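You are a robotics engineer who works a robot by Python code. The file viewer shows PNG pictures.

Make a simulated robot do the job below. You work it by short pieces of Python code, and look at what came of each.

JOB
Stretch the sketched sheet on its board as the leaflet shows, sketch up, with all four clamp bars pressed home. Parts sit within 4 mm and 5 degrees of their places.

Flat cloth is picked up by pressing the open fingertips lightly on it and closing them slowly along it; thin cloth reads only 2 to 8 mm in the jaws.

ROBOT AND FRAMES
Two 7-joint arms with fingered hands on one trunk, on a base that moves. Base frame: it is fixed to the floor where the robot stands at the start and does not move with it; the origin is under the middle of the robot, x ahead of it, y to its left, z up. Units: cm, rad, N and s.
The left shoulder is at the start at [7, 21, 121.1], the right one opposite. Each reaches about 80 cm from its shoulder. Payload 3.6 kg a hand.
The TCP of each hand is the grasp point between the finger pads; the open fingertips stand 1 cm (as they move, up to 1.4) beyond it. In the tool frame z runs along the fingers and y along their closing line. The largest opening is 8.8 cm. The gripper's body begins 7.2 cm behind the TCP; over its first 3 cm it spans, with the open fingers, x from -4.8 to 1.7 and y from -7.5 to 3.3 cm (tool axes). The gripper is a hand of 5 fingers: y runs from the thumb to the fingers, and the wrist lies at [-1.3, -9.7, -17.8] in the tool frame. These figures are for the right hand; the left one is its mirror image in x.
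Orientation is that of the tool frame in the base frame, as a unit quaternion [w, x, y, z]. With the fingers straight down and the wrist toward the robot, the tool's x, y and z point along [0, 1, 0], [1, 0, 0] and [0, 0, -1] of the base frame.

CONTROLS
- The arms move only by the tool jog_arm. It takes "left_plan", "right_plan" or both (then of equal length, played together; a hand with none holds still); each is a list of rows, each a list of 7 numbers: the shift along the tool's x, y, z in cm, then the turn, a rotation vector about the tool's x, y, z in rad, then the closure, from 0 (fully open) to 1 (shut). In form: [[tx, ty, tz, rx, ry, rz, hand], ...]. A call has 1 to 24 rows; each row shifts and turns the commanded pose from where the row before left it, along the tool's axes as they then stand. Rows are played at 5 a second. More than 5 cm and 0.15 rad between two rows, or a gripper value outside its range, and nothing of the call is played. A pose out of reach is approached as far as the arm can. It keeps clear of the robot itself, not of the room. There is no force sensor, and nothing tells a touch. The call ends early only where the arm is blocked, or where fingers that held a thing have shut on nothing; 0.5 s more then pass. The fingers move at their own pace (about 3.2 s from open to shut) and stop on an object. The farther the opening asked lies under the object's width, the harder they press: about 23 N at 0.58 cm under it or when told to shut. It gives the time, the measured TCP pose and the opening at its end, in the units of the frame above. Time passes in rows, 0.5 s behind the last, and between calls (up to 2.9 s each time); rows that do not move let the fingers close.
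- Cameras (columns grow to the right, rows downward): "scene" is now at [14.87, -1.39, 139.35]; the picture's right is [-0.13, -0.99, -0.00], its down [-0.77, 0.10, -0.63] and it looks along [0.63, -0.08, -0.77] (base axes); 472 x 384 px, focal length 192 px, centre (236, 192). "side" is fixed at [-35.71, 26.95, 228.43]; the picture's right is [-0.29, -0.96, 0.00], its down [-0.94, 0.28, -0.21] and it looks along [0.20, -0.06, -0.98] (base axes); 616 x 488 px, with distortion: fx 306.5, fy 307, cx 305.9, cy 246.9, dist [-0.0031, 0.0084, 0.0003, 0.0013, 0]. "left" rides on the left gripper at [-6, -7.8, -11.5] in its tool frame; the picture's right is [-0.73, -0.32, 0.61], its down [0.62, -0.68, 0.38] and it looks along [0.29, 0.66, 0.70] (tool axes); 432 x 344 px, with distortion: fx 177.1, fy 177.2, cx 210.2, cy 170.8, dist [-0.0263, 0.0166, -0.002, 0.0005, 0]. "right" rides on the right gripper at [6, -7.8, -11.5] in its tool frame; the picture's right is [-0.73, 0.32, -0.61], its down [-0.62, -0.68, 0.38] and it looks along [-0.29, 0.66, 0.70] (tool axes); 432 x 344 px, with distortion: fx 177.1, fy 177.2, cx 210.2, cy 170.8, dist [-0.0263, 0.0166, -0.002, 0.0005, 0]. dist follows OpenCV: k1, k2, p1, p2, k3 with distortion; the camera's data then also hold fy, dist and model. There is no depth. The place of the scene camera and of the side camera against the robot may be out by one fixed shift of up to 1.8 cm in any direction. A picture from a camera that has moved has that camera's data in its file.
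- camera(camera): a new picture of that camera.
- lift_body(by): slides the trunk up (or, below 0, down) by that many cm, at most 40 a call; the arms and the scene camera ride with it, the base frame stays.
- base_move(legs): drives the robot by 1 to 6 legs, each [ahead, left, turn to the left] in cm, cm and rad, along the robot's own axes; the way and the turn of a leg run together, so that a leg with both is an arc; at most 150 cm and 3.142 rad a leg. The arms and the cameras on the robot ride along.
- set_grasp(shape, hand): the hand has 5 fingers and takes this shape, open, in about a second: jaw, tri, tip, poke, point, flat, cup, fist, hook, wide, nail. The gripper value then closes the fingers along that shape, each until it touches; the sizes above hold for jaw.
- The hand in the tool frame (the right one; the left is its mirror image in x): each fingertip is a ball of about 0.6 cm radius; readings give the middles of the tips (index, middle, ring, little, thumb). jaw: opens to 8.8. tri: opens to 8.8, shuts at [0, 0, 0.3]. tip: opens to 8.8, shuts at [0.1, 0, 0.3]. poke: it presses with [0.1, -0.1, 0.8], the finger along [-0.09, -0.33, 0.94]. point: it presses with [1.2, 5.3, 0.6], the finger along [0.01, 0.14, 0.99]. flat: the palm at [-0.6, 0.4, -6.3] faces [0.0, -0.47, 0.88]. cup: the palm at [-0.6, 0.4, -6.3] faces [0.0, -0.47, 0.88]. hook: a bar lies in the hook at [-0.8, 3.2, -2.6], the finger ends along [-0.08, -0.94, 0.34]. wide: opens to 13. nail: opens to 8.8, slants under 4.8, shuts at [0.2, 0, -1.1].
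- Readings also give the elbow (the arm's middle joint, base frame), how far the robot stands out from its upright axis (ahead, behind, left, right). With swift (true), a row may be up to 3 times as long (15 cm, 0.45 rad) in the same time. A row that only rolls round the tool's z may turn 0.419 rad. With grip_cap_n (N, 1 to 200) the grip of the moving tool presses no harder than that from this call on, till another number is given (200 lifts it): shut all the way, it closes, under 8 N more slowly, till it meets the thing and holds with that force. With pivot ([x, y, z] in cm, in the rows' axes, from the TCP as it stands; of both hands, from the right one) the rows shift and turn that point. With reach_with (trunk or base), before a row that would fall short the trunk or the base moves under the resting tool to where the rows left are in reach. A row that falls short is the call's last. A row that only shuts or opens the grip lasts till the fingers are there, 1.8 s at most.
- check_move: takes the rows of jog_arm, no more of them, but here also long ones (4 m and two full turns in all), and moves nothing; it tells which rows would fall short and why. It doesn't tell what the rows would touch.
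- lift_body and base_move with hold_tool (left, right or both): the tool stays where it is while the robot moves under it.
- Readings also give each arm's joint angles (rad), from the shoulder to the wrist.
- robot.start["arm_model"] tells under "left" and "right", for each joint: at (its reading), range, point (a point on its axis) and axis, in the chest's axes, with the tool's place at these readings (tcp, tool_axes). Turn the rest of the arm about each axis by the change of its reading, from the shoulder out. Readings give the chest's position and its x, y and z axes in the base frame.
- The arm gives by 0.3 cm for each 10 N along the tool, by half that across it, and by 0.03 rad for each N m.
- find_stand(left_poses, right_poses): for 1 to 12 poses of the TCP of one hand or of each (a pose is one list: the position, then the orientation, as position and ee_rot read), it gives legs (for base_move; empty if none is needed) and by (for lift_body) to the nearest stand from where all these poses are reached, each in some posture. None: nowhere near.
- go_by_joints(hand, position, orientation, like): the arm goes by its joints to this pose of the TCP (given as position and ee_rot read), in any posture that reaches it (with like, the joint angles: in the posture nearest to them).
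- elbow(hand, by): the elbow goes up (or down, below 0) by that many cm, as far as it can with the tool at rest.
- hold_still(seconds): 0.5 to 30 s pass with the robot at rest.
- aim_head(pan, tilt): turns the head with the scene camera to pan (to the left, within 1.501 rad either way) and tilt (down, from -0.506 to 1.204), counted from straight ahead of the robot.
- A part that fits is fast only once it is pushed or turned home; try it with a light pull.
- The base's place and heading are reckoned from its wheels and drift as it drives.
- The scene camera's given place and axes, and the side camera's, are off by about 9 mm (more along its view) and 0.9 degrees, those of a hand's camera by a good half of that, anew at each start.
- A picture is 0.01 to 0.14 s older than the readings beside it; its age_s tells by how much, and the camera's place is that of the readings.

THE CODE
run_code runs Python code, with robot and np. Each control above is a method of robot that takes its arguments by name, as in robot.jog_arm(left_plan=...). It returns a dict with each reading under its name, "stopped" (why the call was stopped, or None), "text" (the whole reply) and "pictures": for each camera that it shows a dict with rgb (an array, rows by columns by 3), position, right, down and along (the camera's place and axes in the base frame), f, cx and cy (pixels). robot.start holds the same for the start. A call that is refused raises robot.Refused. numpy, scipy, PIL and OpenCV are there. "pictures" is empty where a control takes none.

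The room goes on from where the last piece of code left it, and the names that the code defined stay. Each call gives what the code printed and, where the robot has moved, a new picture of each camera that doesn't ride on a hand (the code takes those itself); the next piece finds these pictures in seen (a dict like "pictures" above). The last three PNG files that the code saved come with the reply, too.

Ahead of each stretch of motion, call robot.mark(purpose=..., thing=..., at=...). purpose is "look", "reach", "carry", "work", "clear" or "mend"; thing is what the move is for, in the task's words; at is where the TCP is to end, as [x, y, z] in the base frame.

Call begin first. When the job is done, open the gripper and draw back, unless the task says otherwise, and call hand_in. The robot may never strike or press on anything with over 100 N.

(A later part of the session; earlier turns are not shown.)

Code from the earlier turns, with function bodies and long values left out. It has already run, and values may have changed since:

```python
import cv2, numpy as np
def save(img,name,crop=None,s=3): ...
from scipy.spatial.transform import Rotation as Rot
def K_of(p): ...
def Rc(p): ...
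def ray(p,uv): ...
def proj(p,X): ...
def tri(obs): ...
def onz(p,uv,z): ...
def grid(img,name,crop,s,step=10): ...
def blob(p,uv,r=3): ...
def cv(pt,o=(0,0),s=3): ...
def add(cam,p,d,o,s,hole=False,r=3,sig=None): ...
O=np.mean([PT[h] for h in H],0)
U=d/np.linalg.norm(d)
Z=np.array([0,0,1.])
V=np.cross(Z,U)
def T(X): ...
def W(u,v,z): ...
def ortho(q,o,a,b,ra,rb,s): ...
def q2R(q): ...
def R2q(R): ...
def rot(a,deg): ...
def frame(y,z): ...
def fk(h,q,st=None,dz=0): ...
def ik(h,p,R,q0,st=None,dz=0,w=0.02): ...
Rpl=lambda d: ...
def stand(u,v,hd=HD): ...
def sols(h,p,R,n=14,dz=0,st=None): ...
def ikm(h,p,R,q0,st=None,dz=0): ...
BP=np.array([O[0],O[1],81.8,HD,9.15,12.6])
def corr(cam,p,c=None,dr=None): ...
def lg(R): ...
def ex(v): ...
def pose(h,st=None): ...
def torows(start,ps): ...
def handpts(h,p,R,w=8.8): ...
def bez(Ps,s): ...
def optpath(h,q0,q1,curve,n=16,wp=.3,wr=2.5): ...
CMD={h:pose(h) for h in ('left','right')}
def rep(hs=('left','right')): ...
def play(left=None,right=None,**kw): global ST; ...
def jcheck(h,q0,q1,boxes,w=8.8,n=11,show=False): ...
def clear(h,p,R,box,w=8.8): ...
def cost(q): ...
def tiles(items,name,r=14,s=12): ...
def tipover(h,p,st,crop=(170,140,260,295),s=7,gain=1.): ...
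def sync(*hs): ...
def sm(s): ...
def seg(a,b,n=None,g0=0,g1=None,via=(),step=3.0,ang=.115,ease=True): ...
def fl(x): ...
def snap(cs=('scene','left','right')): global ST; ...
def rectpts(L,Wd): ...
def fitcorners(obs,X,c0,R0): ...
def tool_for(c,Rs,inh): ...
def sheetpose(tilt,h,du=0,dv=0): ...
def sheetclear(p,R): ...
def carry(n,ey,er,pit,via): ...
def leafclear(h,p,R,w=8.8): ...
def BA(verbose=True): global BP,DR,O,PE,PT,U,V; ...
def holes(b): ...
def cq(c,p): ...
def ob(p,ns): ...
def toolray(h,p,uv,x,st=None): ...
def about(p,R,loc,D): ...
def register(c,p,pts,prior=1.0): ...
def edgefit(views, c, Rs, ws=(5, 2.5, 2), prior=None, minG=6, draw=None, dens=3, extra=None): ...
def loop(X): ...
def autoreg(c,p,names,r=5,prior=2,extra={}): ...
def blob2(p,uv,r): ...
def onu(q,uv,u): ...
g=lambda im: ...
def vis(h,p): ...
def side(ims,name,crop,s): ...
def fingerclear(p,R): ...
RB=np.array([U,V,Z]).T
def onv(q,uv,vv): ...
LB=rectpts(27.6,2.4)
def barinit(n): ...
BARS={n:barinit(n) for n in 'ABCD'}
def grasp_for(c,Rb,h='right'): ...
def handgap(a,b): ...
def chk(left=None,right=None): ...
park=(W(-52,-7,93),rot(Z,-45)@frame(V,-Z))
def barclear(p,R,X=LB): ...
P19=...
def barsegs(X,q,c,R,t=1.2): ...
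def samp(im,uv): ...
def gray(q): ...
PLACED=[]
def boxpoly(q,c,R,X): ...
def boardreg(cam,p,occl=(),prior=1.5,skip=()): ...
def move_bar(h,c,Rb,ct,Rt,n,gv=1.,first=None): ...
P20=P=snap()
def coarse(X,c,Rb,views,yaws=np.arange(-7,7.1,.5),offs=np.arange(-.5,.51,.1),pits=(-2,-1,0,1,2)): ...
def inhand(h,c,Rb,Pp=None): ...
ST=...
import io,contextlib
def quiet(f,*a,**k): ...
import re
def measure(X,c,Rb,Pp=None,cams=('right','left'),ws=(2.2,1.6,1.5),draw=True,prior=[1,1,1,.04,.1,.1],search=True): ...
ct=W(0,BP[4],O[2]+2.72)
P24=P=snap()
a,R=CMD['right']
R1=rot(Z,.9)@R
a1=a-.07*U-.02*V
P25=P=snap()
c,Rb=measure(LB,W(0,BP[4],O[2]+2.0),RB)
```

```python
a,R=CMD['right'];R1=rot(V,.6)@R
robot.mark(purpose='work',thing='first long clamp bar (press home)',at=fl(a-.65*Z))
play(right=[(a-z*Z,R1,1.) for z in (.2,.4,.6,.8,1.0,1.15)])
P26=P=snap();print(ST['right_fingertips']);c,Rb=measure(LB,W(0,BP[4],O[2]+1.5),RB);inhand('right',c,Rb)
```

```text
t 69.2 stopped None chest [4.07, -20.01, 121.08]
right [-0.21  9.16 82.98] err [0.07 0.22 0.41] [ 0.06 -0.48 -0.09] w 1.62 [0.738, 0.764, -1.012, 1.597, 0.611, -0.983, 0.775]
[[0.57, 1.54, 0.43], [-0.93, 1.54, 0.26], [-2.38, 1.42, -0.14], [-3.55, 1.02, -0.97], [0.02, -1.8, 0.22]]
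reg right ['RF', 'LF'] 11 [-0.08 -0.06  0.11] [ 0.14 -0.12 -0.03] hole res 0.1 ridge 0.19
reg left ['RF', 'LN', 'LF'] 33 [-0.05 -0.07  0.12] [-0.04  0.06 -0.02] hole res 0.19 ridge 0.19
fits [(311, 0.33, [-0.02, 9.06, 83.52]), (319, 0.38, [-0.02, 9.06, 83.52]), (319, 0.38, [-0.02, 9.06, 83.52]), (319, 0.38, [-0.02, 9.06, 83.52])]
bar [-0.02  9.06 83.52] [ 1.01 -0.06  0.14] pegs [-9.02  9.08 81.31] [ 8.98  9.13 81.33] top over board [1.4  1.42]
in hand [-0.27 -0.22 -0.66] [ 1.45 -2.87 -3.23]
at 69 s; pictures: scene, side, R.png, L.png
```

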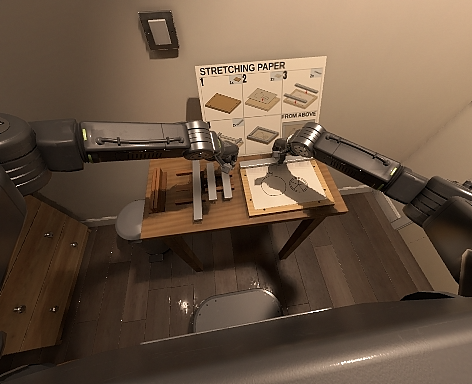

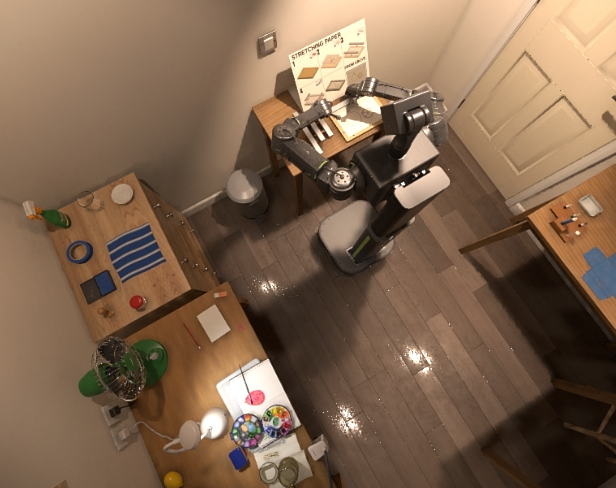

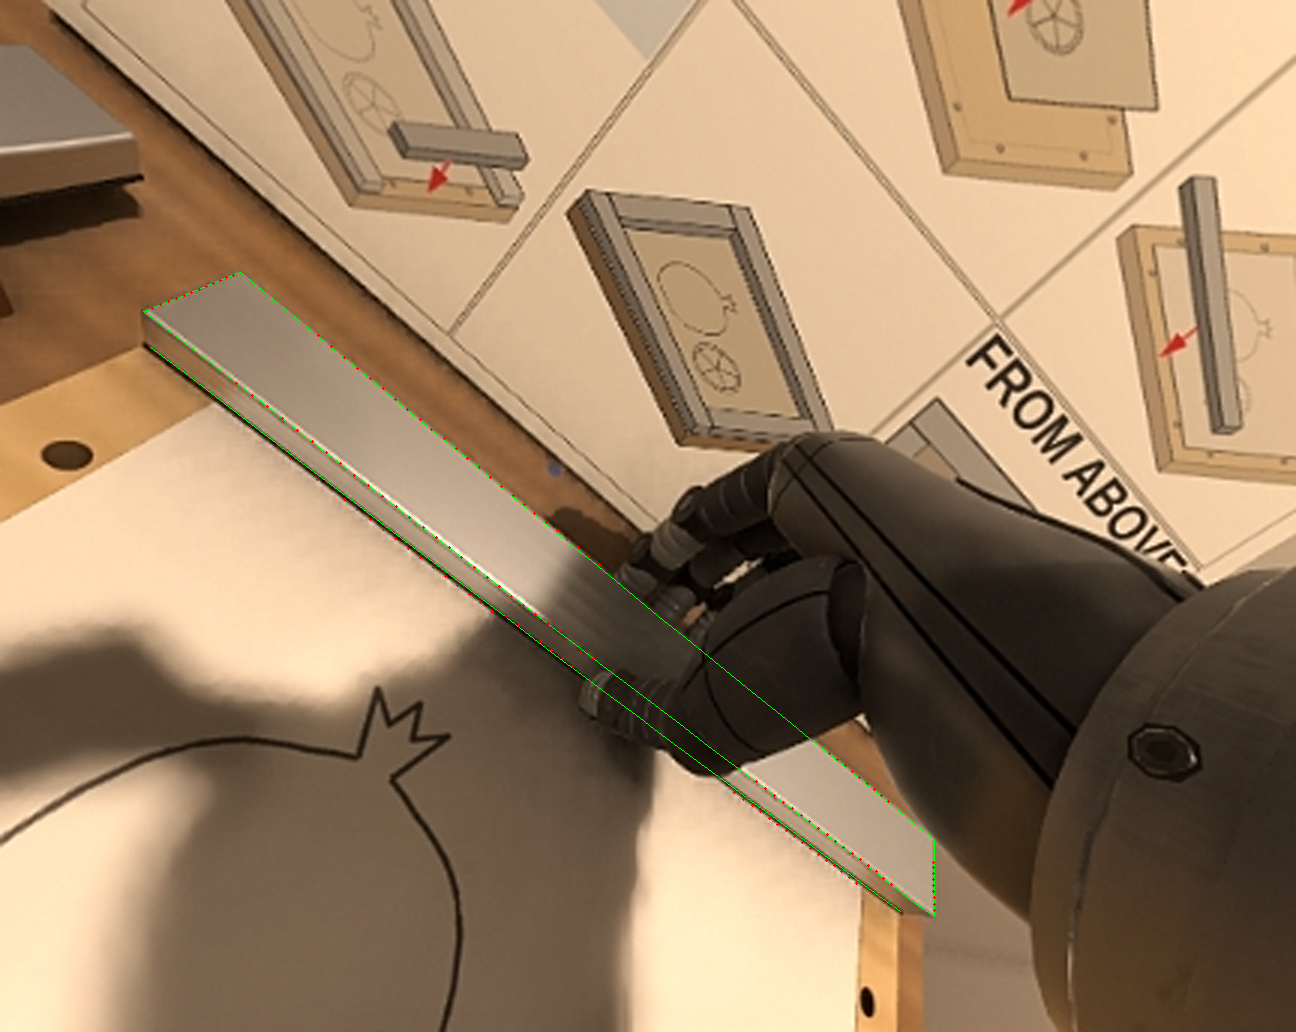

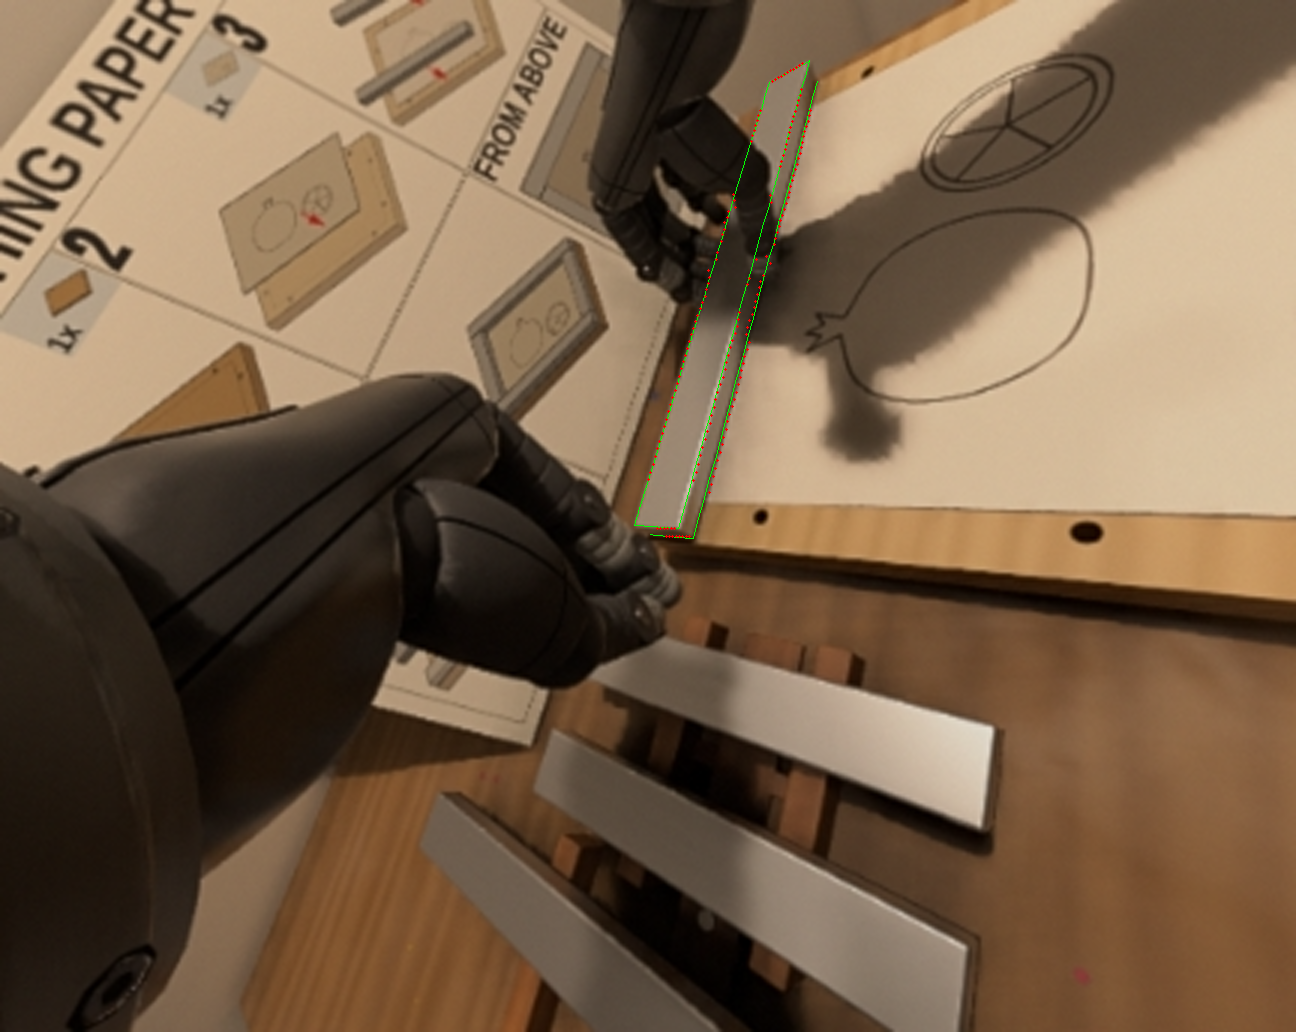

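```python
a,R=CMD['right']
play(right=[(a-z*Z,R,1.) for z in (.25,.5)])
P27=P=snap();c,Rb=measure(LB,c,Rb,draw=False,search=False);inhand('right',c,Rb)
zn=pose('right')[0][2]
a,R=CMD['right'];up_=zn+.45-a[2];print(up_)
robot.mark(purpose='work',thing='first long clamp bar (light pull)',at=fl(a+up_*Z))
play(right=[(a+up_*s*Z,R,1.) for s in (.35,.65,.85,1)])
P28=P=snap();c,Rb=measure(LB,c,Rb);inhand('right',c,Rb)
side([p['left']['rgb'] for p in (P27,P28)],'a.png',(195,0,330,210),5)
```

```text
t 69.9 stopped None chest [3.98, -20.06, 120.99]
right [-0.22  9.16 82.93] err [0.06 0.22 0.86] [ 0.06 -0.48  0.16] w 1.61 [0.737, 0.763, -1.014, 1.59, 0.613, -0.974, 0.766]
reg right ['RF', 'LF'] 11 [ 0.01 -0.03  0.12] [ 0.07 -0.   -0.04] hole res 0.09 ridge 0.18
reg left ['RF', 'LN', 'LF'] 30 [-0.08 -0.2   0.08] [ 0.05  0.07 -0.03] hole res 0.2 ridge 0.19
fits [(313, 0.35, [-0.02, 9.07, 83.52])]
bar [-0.02  9.07 83.52] [ 1.2  -0.11  0.14] pegs [-9.02  9.09 81.3 ] [ 8.98  9.13 81.33] top over board [1.38 1.42]
in hand [-0.15 -0.23 -0.66] [ 1.62 -2.82 -3.41]
1.3100000000000165
t 71.3 stopped None chest [4.34, -20.08, 120.99]
right [-0.36  9.   83.17] err [-0.07  0.06 -0.21] [0.12 0.18 0.5 ] w 1.62 [0.738, 0.771, -1.011, 1.611, 0.625, -0.99, 0.764]
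reg right ['RF', 'LF'] 12 [-0.01  0.01  0.16] [-0.09  0.05  0.19] hole res 0.1 ridge 0.21
reg left ['RF', 'LN', 'LF'] 31 [-0.19 -0.16  0.19] [0.1  0.05 0.02] hole res 0.23 ridge 0.17
fits [(299, 0.26, [-0.02, 9.07, 83.54]), (298, 0.26, [-0.02, 9.07, 83.54]), (265, 0.21, [-0.02, 9.1, 83.5]), (310, 0.3, [-0.02, 9.06, 83.54])]
bar [-0.02  9.07 83.54] [ 1.8  -0.1   0.09] pegs [-9.01  9.12 81.33] [ 8.99  9.15 81.36] top over board [1.41 1.44]
in hand [-0.27 -0.03 -0.52] [ 2.87 -3.14 -3.47]
at 71 s; pictures: scene, side, R.png, L.png, a.png
```

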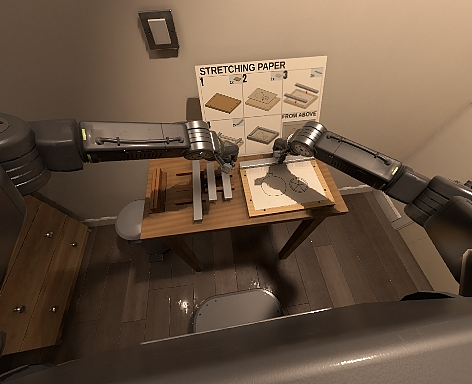

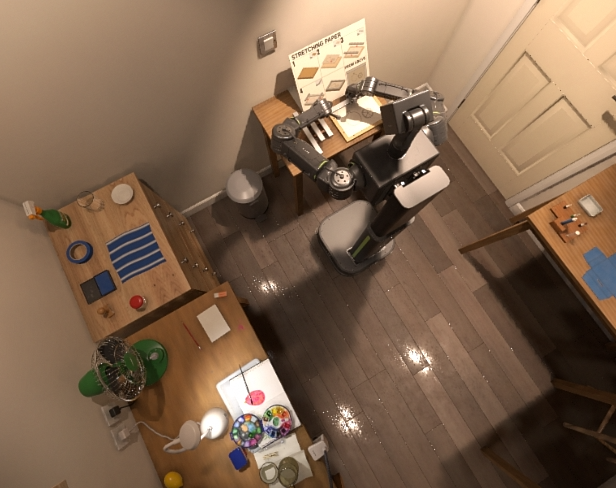

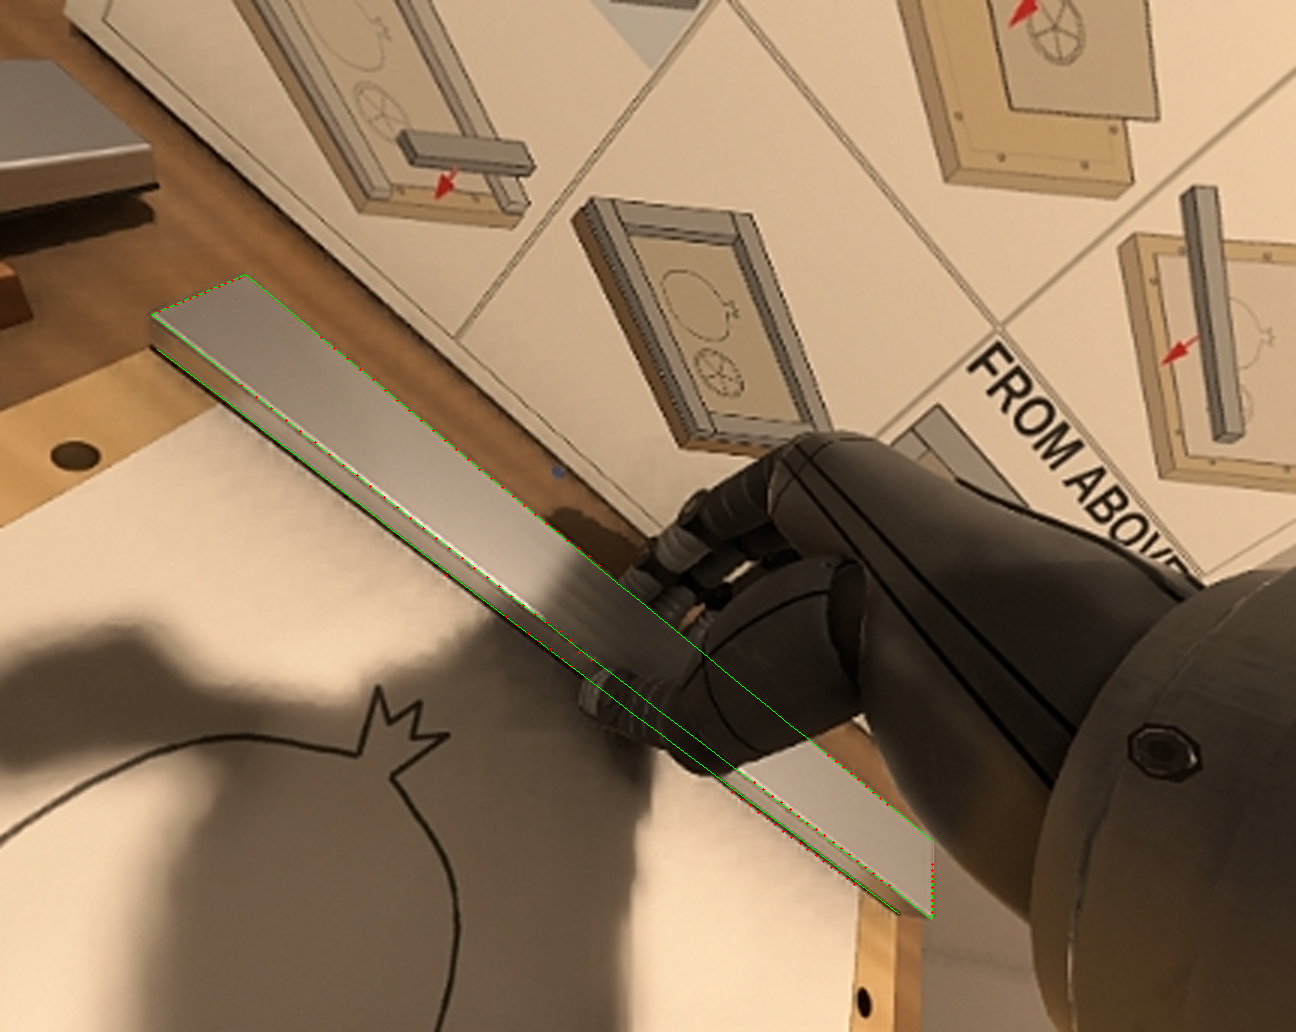

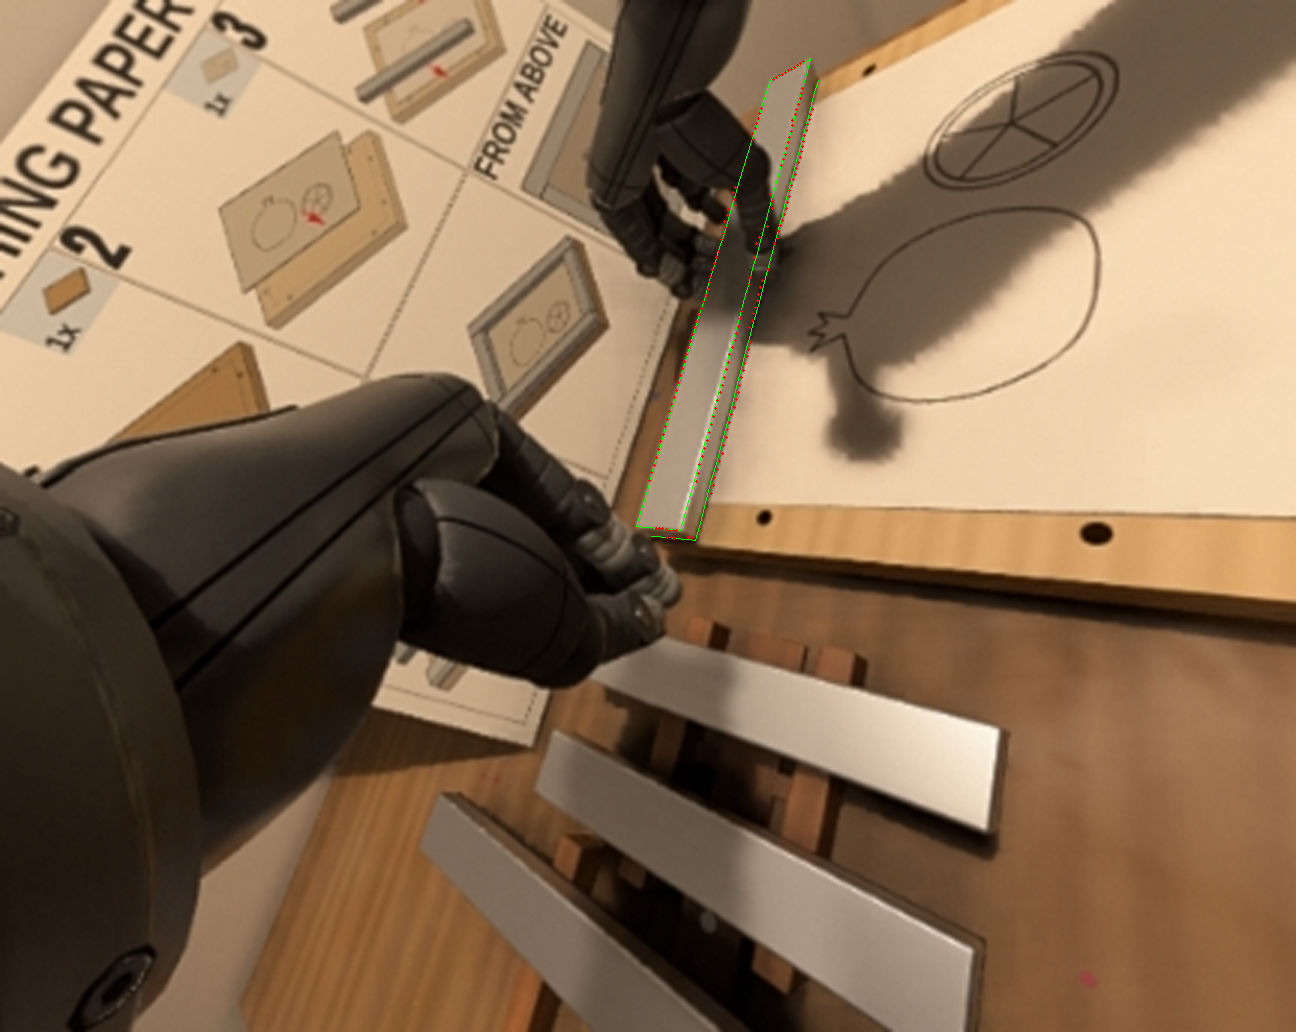

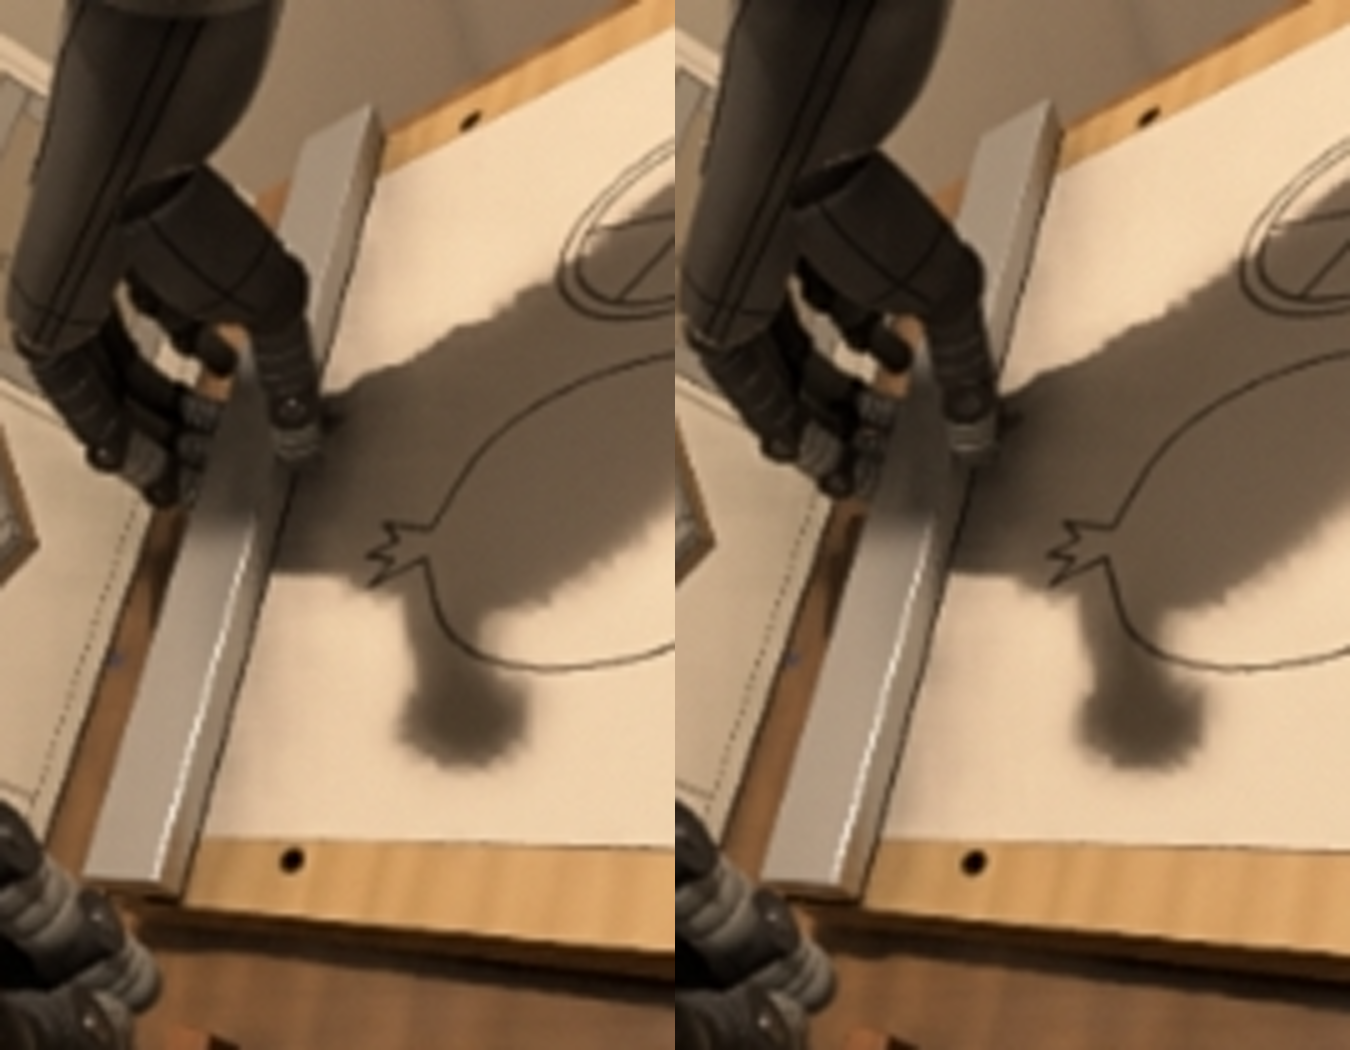

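```python
for nm,Pp,c0,R0 in (('19',P19,W(-.17,9.32,85.14),rot(Z,2.75)@rot(V,-1.41)@RB),('20',P20,W(.05,9.12,84.56),rot(Z,2.65)@rot(V,-.46)@RB),('24',P24,W(.06,9.12,84.79),rot(Z,-1)@rot(V,-.67)@RB),('25',P25,W(-.02,9.12,84.09),rot(Z,-.07)@rot(V,-.66)@RB)):
    for cams in (('right','left'),('right',),('right','scene')):
        _,t=quiet(measure,LB,c0,R0,Pp,cams,draw=False,search=False);print(nm,cams,t.strip().split('\n')[-1])
print(t)
```

```text
19 ('right', 'left') bar [-0.17  9.32 85.14] [ 0.49 -1.41  2.74] pegs [-9.11  8.91 82.72] [ 8.87  9.77 83.16] top over board [2.8  3.24]
19 ('right',) bar [-0.04  9.29 85.21] [-0.03 -0.79  3.08] pegs [-9.    8.81 82.88] [ 8.98  9.78 83.13] top over board [2.97 3.21]
19 ('right', 'scene') bar [-0.15  9.32 85.15] [ 0.34 -1.3   2.8 ] pegs [-9.09  8.89 82.75] [ 8.88  9.77 83.15] top over board [2.83 3.24]
20 ('right', 'left') bar [ 0.06  9.12 84.57] [-0.27 -0.46  2.65] pegs [-8.92  8.69 82.29] [ 9.06  9.53 82.44] top over board [2.38 2.52]
20 ('right',) bar [ 0.15  9.1  84.61] [-0.83  0.03  2.89] pegs [-8.83  8.61 82.42] [ 9.14  9.52 82.41] top over board [2.5  2.49]
20 ('right', 'scene') bar [ 0.07  9.12 84.57] [-0.53 -0.38  2.68] pegs [-8.91  8.68 82.31] [ 9.07  9.52 82.43] top over board [2.39 2.51]
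24 ('right', 'left') bar [ 0.06  9.12 84.79] [ 0.23 -0.68 -1.  ] pegs [-8.91  9.29 82.48] [ 9.08  8.97 82.69] top over board [2.56 2.78]
24 ('right',) bar [ 0.17  9.09 84.84] [-0.07 -0.16 -0.74] pegs [-8.82  9.2  82.62] [ 9.18  8.97 82.67] top over board [2.7  2.75]
24 ('right', 'scene') bar [ 0.07  9.11 84.8 ] [ 0.09 -0.61 -0.99] pegs [-8.9   9.27 82.5 ] [ 9.1   8.96 82.69] top over board [2.58 2.78]
25 ('right', 'left') bar [-0.02  9.12 84.09] [ 0.29 -0.66 -0.07] pegs [-8.99  9.14 81.79] [ 9.01  9.12 81.99] top over board [1.87 2.08]
25 ('right',) bar [ 0.08  9.09 84.13] [ 0.03 -0.23  0.16] pegs [-8.92  9.07 81.9 ] [ 9.08  9.12 81.97] top over board [1.98 2.05]
25 ('right', 'scene') bar [-0.02  9.11 84.09] [ 0.33 -0.64 -0.07] pegs [-8.99  9.14 81.79] [ 9.01  9.11 81.99] top over board [1.87 2.08]
reg right ['RF', 'LF'] 13 [ 0.04 -0.07  0.13] [0.08 0.07 0.02] hole res 0.06 ridge 0.14
reg scene ['RN', 'LN'] 13 [ 0.   -0.01  0.01] [ 0.06 -0.01 -0.07] hole res 0.06 ridge 0.09
fits [(285, 0.14, [-0.02, 9.11, 84.09])]
bar [-0.02  9.11 84.09] [ 0.33 -0.64 -0.07] pegs [-8.99  9.14 81.79] [ 9.01  9.11 81.99] top over board [1.87 2.08]
at 71 s; pictures: none, as the robot has not moved
```

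```python
PLACED[:]=[(W(0,BP[4],O[2]+1.41),RB,LB)]
def release(h,dz=-.25,gv=.63):
    a,R=CMD[h];a=a+dz*Z;return [(a,R,1.),(a,R,gv),(a+.8*Z,R,gv),(a+2.2*Z,R,gv)]
gp,gR=grasp_for(W(-29.6,4.27,82.92),BARS['B'][1])
RR=release('right');n0=len(RR)
RR+=seg(RR[-1][:2],(gp+3.2*Z,gR),18,.63,via=[RR[-1][0]+4*Z-3*U,gp+6*Z+4*U])
sync('left')
L=[(*CMD['left'],1.)]*2+seg(CMD['left'],park,14,1.,.85,via=[W(-35,-3,93)]);L+=[L[-1]]*(len(RR)-len(L))
print(min(handgap(a,b) for a,b in zip(L,RR)),min(leafclear('right',p,R,3.2) for p,R,_ in RR))
if chk(L,RR):
    robot.mark(purpose='clear',thing='first long clamp bar',at=fl(RR[n0-1][0]))
    play(L[:2],RR[:2])
    robot.mark(purpose='reach',thing='second long clamp bar',at=fl(gp))
    play(L[2:],RR[2:])
    P29=P=snap();qR=cq('right',P['right'])
    c,Rb=edgefit([('right',qR,loop(LB))],*BARS['B'],ws=(4,2.5,1.5),prior=[1,1,.05,1e-3,1e-3,.1],draw=['R.png']);print(T(c),np.degrees(lg(RB.T@Rb)))
```

```text
7.833436162801883 3.6244408393777805
max step [(np.float64(3.22), np.float64(0.001)), (np.float64(2.73), np.float64(0.104))]
every row is in reach
t 72.8 stopped None chest [4.25, -20.18, 121.07]
left [-17.96   4.02  88.62] err [ 0.   -0.03 -0.02] [-0.16  0.04 -0.  ] w 0.0 [1.47, 0.365, -1.901, 1.628, 0.958, -0.695, 0.812]
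right [-0.22  9.11 83.08] err [ 0.06  0.17 -0.05] [0.03 0.24 0.5 ] w 2.97 [0.74, 0.77, -1.011, 1.602, 0.627, -0.986, 0.761]
t 78.0 stopped None chest [4.1, -19.8, 120.99]
left [-52.    -6.98  92.88] err [-0.    0.02 -0.12] [ 0.06 -0.1  -0.49] w 1.23 [1.731, 1.517, -2.091, 2.105, 1.569, -0.625, -0.291]
right [-29.51   3.89  86.11] err [ 0.1  -0.08  0.19] [0.21 0.14 0.09] w 3.0 [1.025, 0.173, -1.229, 1.169, 1.426, -1.056, -0.771]
edgefit n [105] med 0.28 sd [0.02 0.01 0.02] [0.06 0.06 0.13]
[-29.77   4.42  83.08] [ 0.02 -0.01 89.05]
at 78 s; pictures: scene, side, R.png
```

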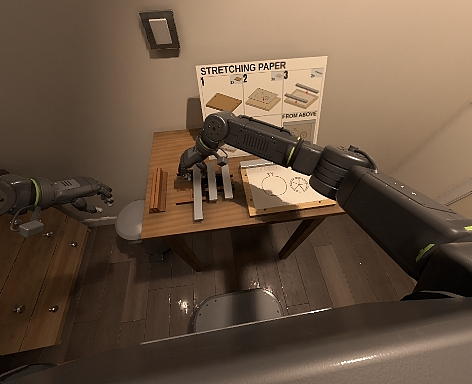

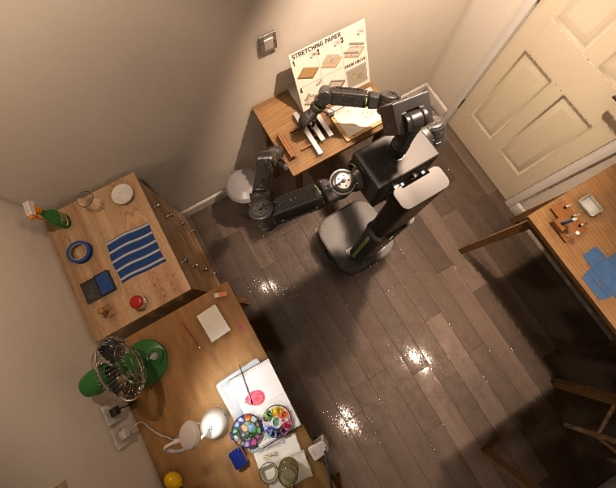

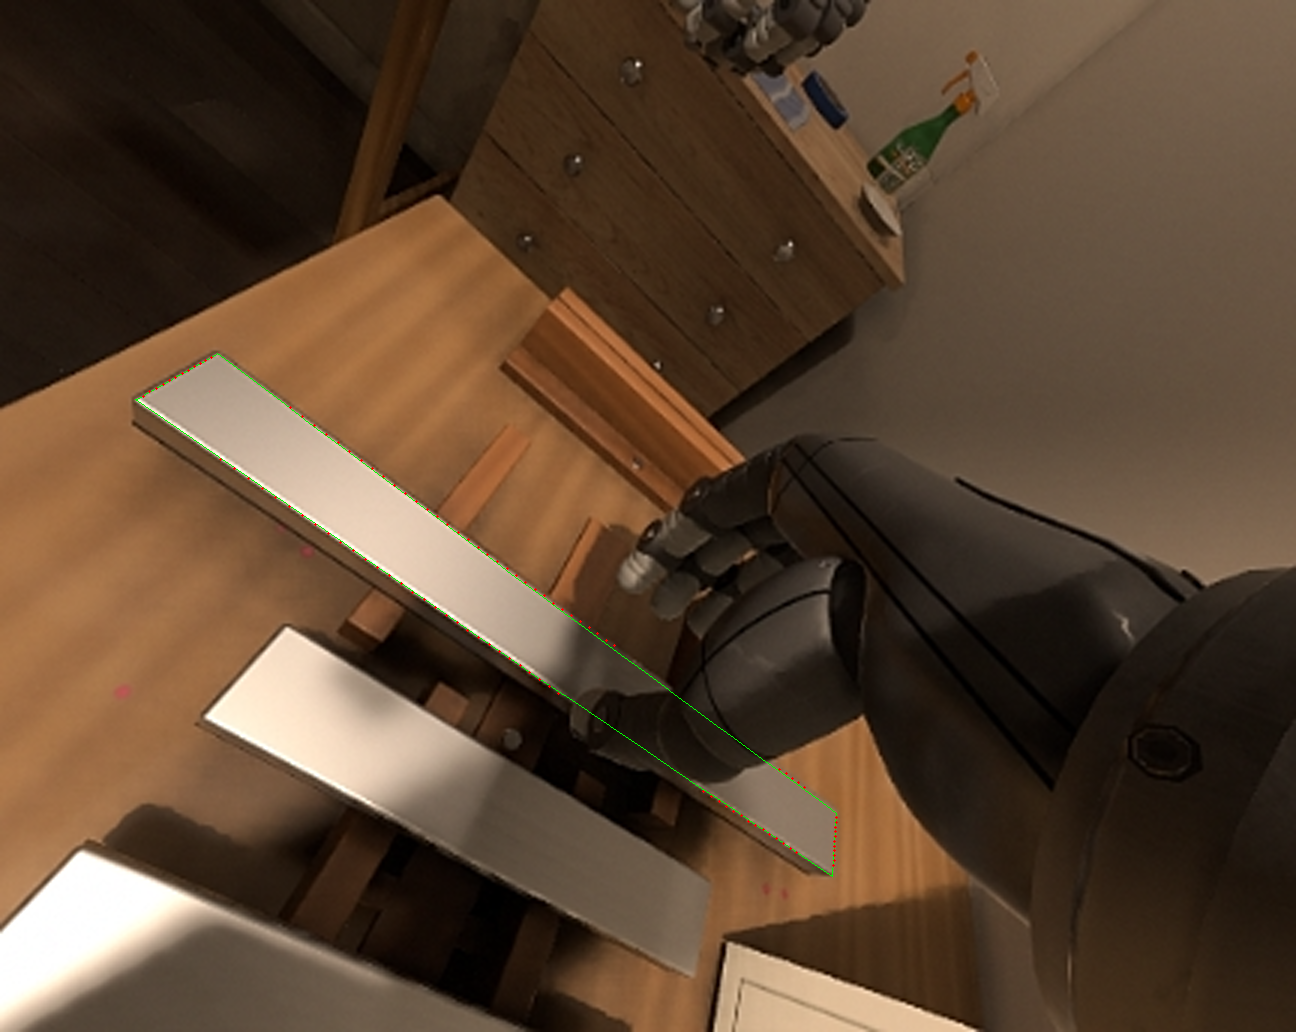

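```python
def grasp_for(c,Rb,h='right'):
    R=rot(Z,3)@frame(Rb[:,1],-Z);return c+.45*R[:,0]-.2*Z,R
sync('right')
gp,gR=grasp_for(W(-29.68,4.35,82.92),BARS['B'][1])
play(right=seg(CMD['right'],(gp,gR),5,.63)+[(gp,gR,1.)])
P30=P=snap();print(ST['right_fingertips'])
qR=cq('right',P['right']);qL=cq('left',P['left'])
c,Rb=coarse(LB,W(-29.68,4.35,83.0),BARS['B'][1],[('right',qR)],pits=(0,))
c,Rb=edgefit([('right',qR,barsegs(LB,qR,c,Rb))],c,Rb,ws=(2.5,1.5),prior=[1,1,1,.01,.03,.1],draw=['R.png']);print(T(c),np.degrees(Rot.from_matrix(RB.T@Rb).as_euler('xyz')))
inh=inhand('right',c,Rb)
```

```text
t 80.7 stopped None chest [4.1, -19.78, 120.99]
right [-29.59   3.95  82.57] err [ 0.07  0.05 -0.15] [-0.1  -0.13  0.09] w 1.48 [0.986, 0.119, -1.229, 1.042, 1.445, -1.038, -0.92]
[[0.61, 1.41, 0.34], [-0.93, 1.34, 0.3], [-2.29, 1.31, 0.11], [-3.59, 0.91, -0.99], [0.1, -1.83, 0.28]]
coarse [55.41 -1.   -0.1   0.  ] [57.51 -0.5  -0.1   0.2 ]
edgefit n [149] med 0.21 sd [0.03 0.09 0.04] [0.39 0.61 0.24]
[-29.5    3.8   83.17] [ 1.32 -0.41 88.07]
in hand [ 0.15 -0.09 -0.6 ] [ 1.43 -0.36 -4.2 ]
at 81 s; pictures: scene, side, R.png
```

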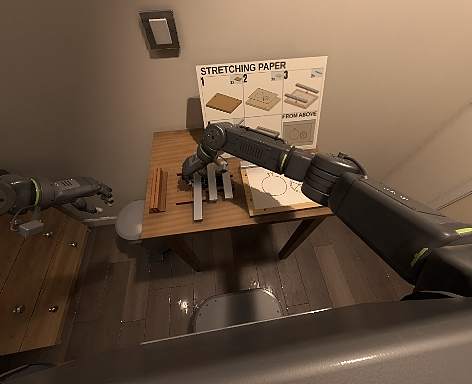

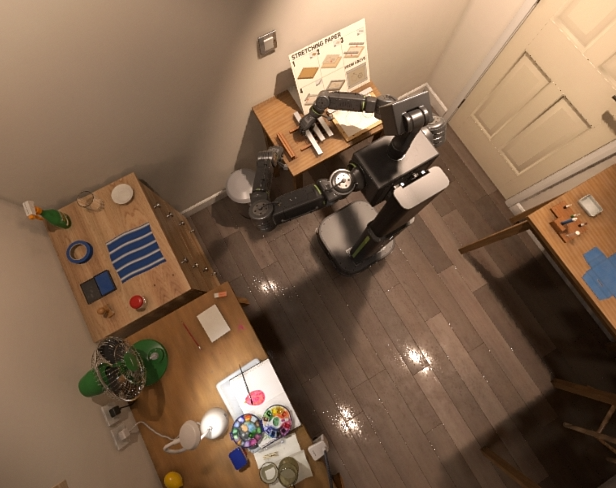

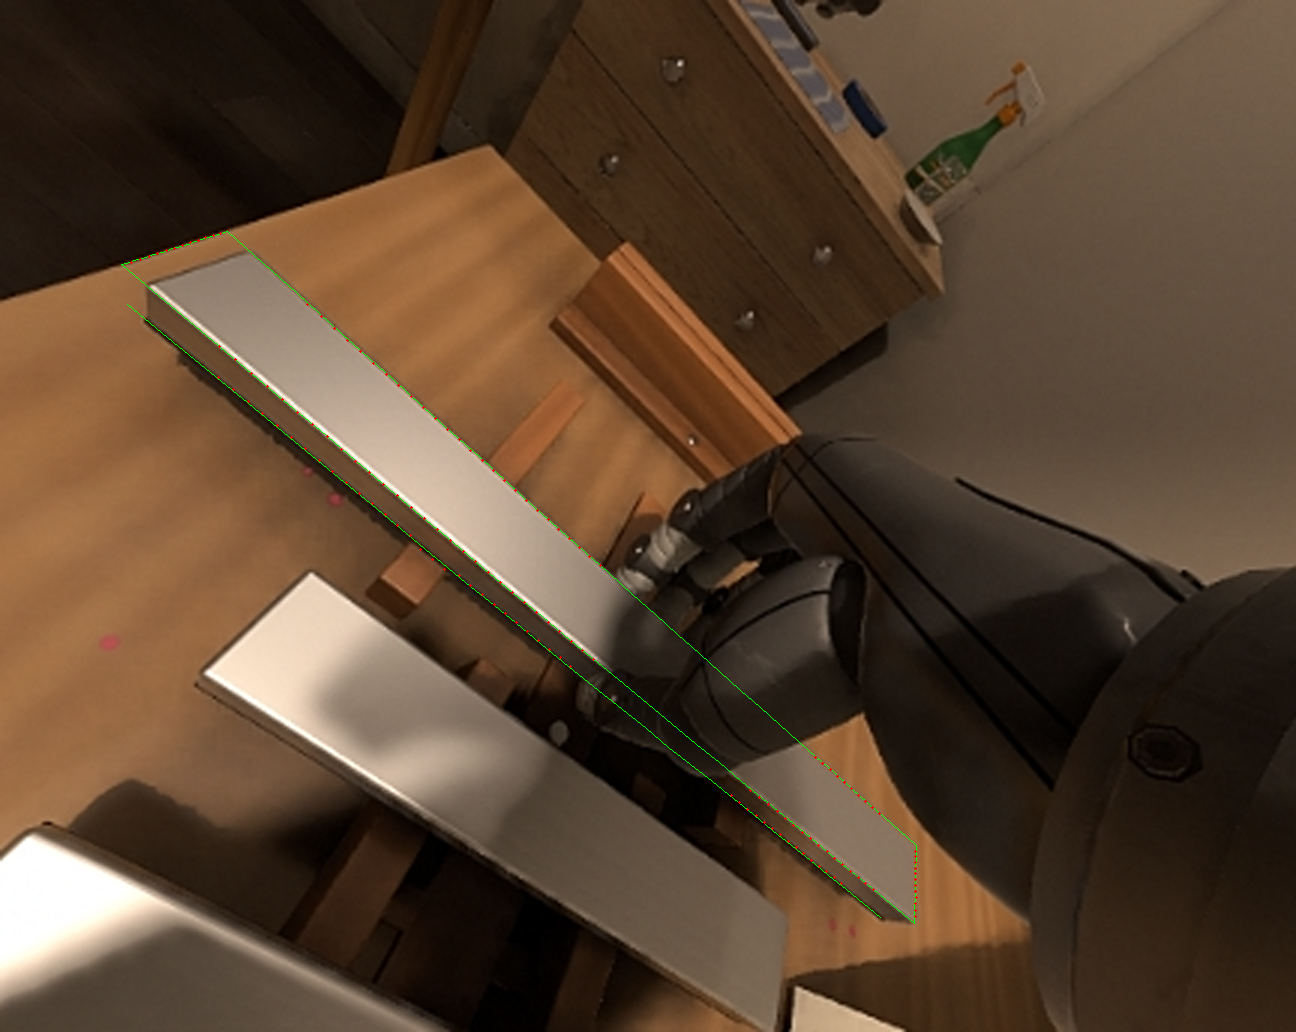

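```python
c,Rb=edgefit([('right',qR,barsegs(LB,qR,c,Rb))],W(-29.62,4.42,83.05),Rb,ws=(2.5,1.5),prior=[1,1,1,.01,.03,.1]);inh=inhand('right',c,Rb)
inh=(np.array([-.45,-.05,-.5]),np.diag([-1.,1,-1])@ex(np.radians([1,-.3,-3.7])))
sync('right');a,R=CMD['right']
ct=W(0,-BP[4],O[2]+3.0);tg=tool_for(ct,RB,inh)
RR=[(a+z*Z-y*V,R,1.) for z,y in((.5,0),(1.6,0.05),(3.0,.3))]
RR+=seg(RR[-1][:2],tg,19,1.,via=[a+6*Z-5*V,tg[0]+4*Z-3*U])
print(np.array([barclear(p,R) for p,R,_ in RR]).T)
if chk(right=RR+[(tg[0]-2.5*Z,tg[1],1)]):
    robot.mark(purpose='carry',thing='second long clamp bar',at=fl(tg[0]-1.6*Z))
    play(right=RR)
    P31=P=snap();c,Rb=measure(LB,ct,RB,cams=('right','scene','left'));inhand('right',c,Rb)
```

```text
edgefit n [147] med 0.14 sd [0.03 0.08 0.04] [0.37 0.63 0.23]
in hand [-0.31  0.02 -0.37] [ 1.6  -0.26 -4.15]
[[-1.66 -0.56  0.84  1.11  1.43  1.77  2.1   2.42  2.69  2.9   3.04  3.09  3.05  2.91  2.69  2.39  2.02  1.62  1.18  0.75  0.35 -0.  ]
 [-1.8  -1.21 -0.29  0.2   0.85  1.68  2.68  3.86  5.21  6.69  8.28  9.95 11.63 13.29 14.87 16.35 17.67 18.81 19.76 20.53 21.11 21.53]]
max step [(np.float64(2.91), np.float64(0.102))]
every row is in reach
t 86.3 stopped None chest [3.99, -19.96, 121.05]
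right [-0.39 -9.08 84.69] err [0.06 0.02 0.07] [0.23 0.06 0.12] w 1.39 [0.417, 1.127, -1.025, 2.307, 0.321, -1.161, 1.171]
reg right [] 13 [ 0.03 -0.    0.01] [-0.01  0.05 -0.  ] hole res None ridge 0.08
reg scene [] 5 [-0.   -0.01 -0.  ] [ 0.06 -0.   -0.01] hole res None ridge 0.06
reg left [] 0 [0. 0. 0.] [0. 0. 0.] hole res None ridge None
fits [(312, 0.21, [0.11, -9.17, 85.23]), (313, 0.22, [0.12, -9.17, 85.23]), (309, 0.22, [0.11, -9.17, 85.23]), (300, 0.27, [0.17, -9.05, 84.99])]
bar [ 0.11 -9.17 85.23] [ 0.3  -1.18 -1.39] pegs [-8.84 -8.94 82.84] [ 9.15 -9.38 83.21] top over board [2.93 3.29]
in hand [-0.46 -0.15 -0.52] [ 1.22 -1.68 -5.2 ]
at 86 s; pictures: scene, side, R.png, S.png, L.png
```

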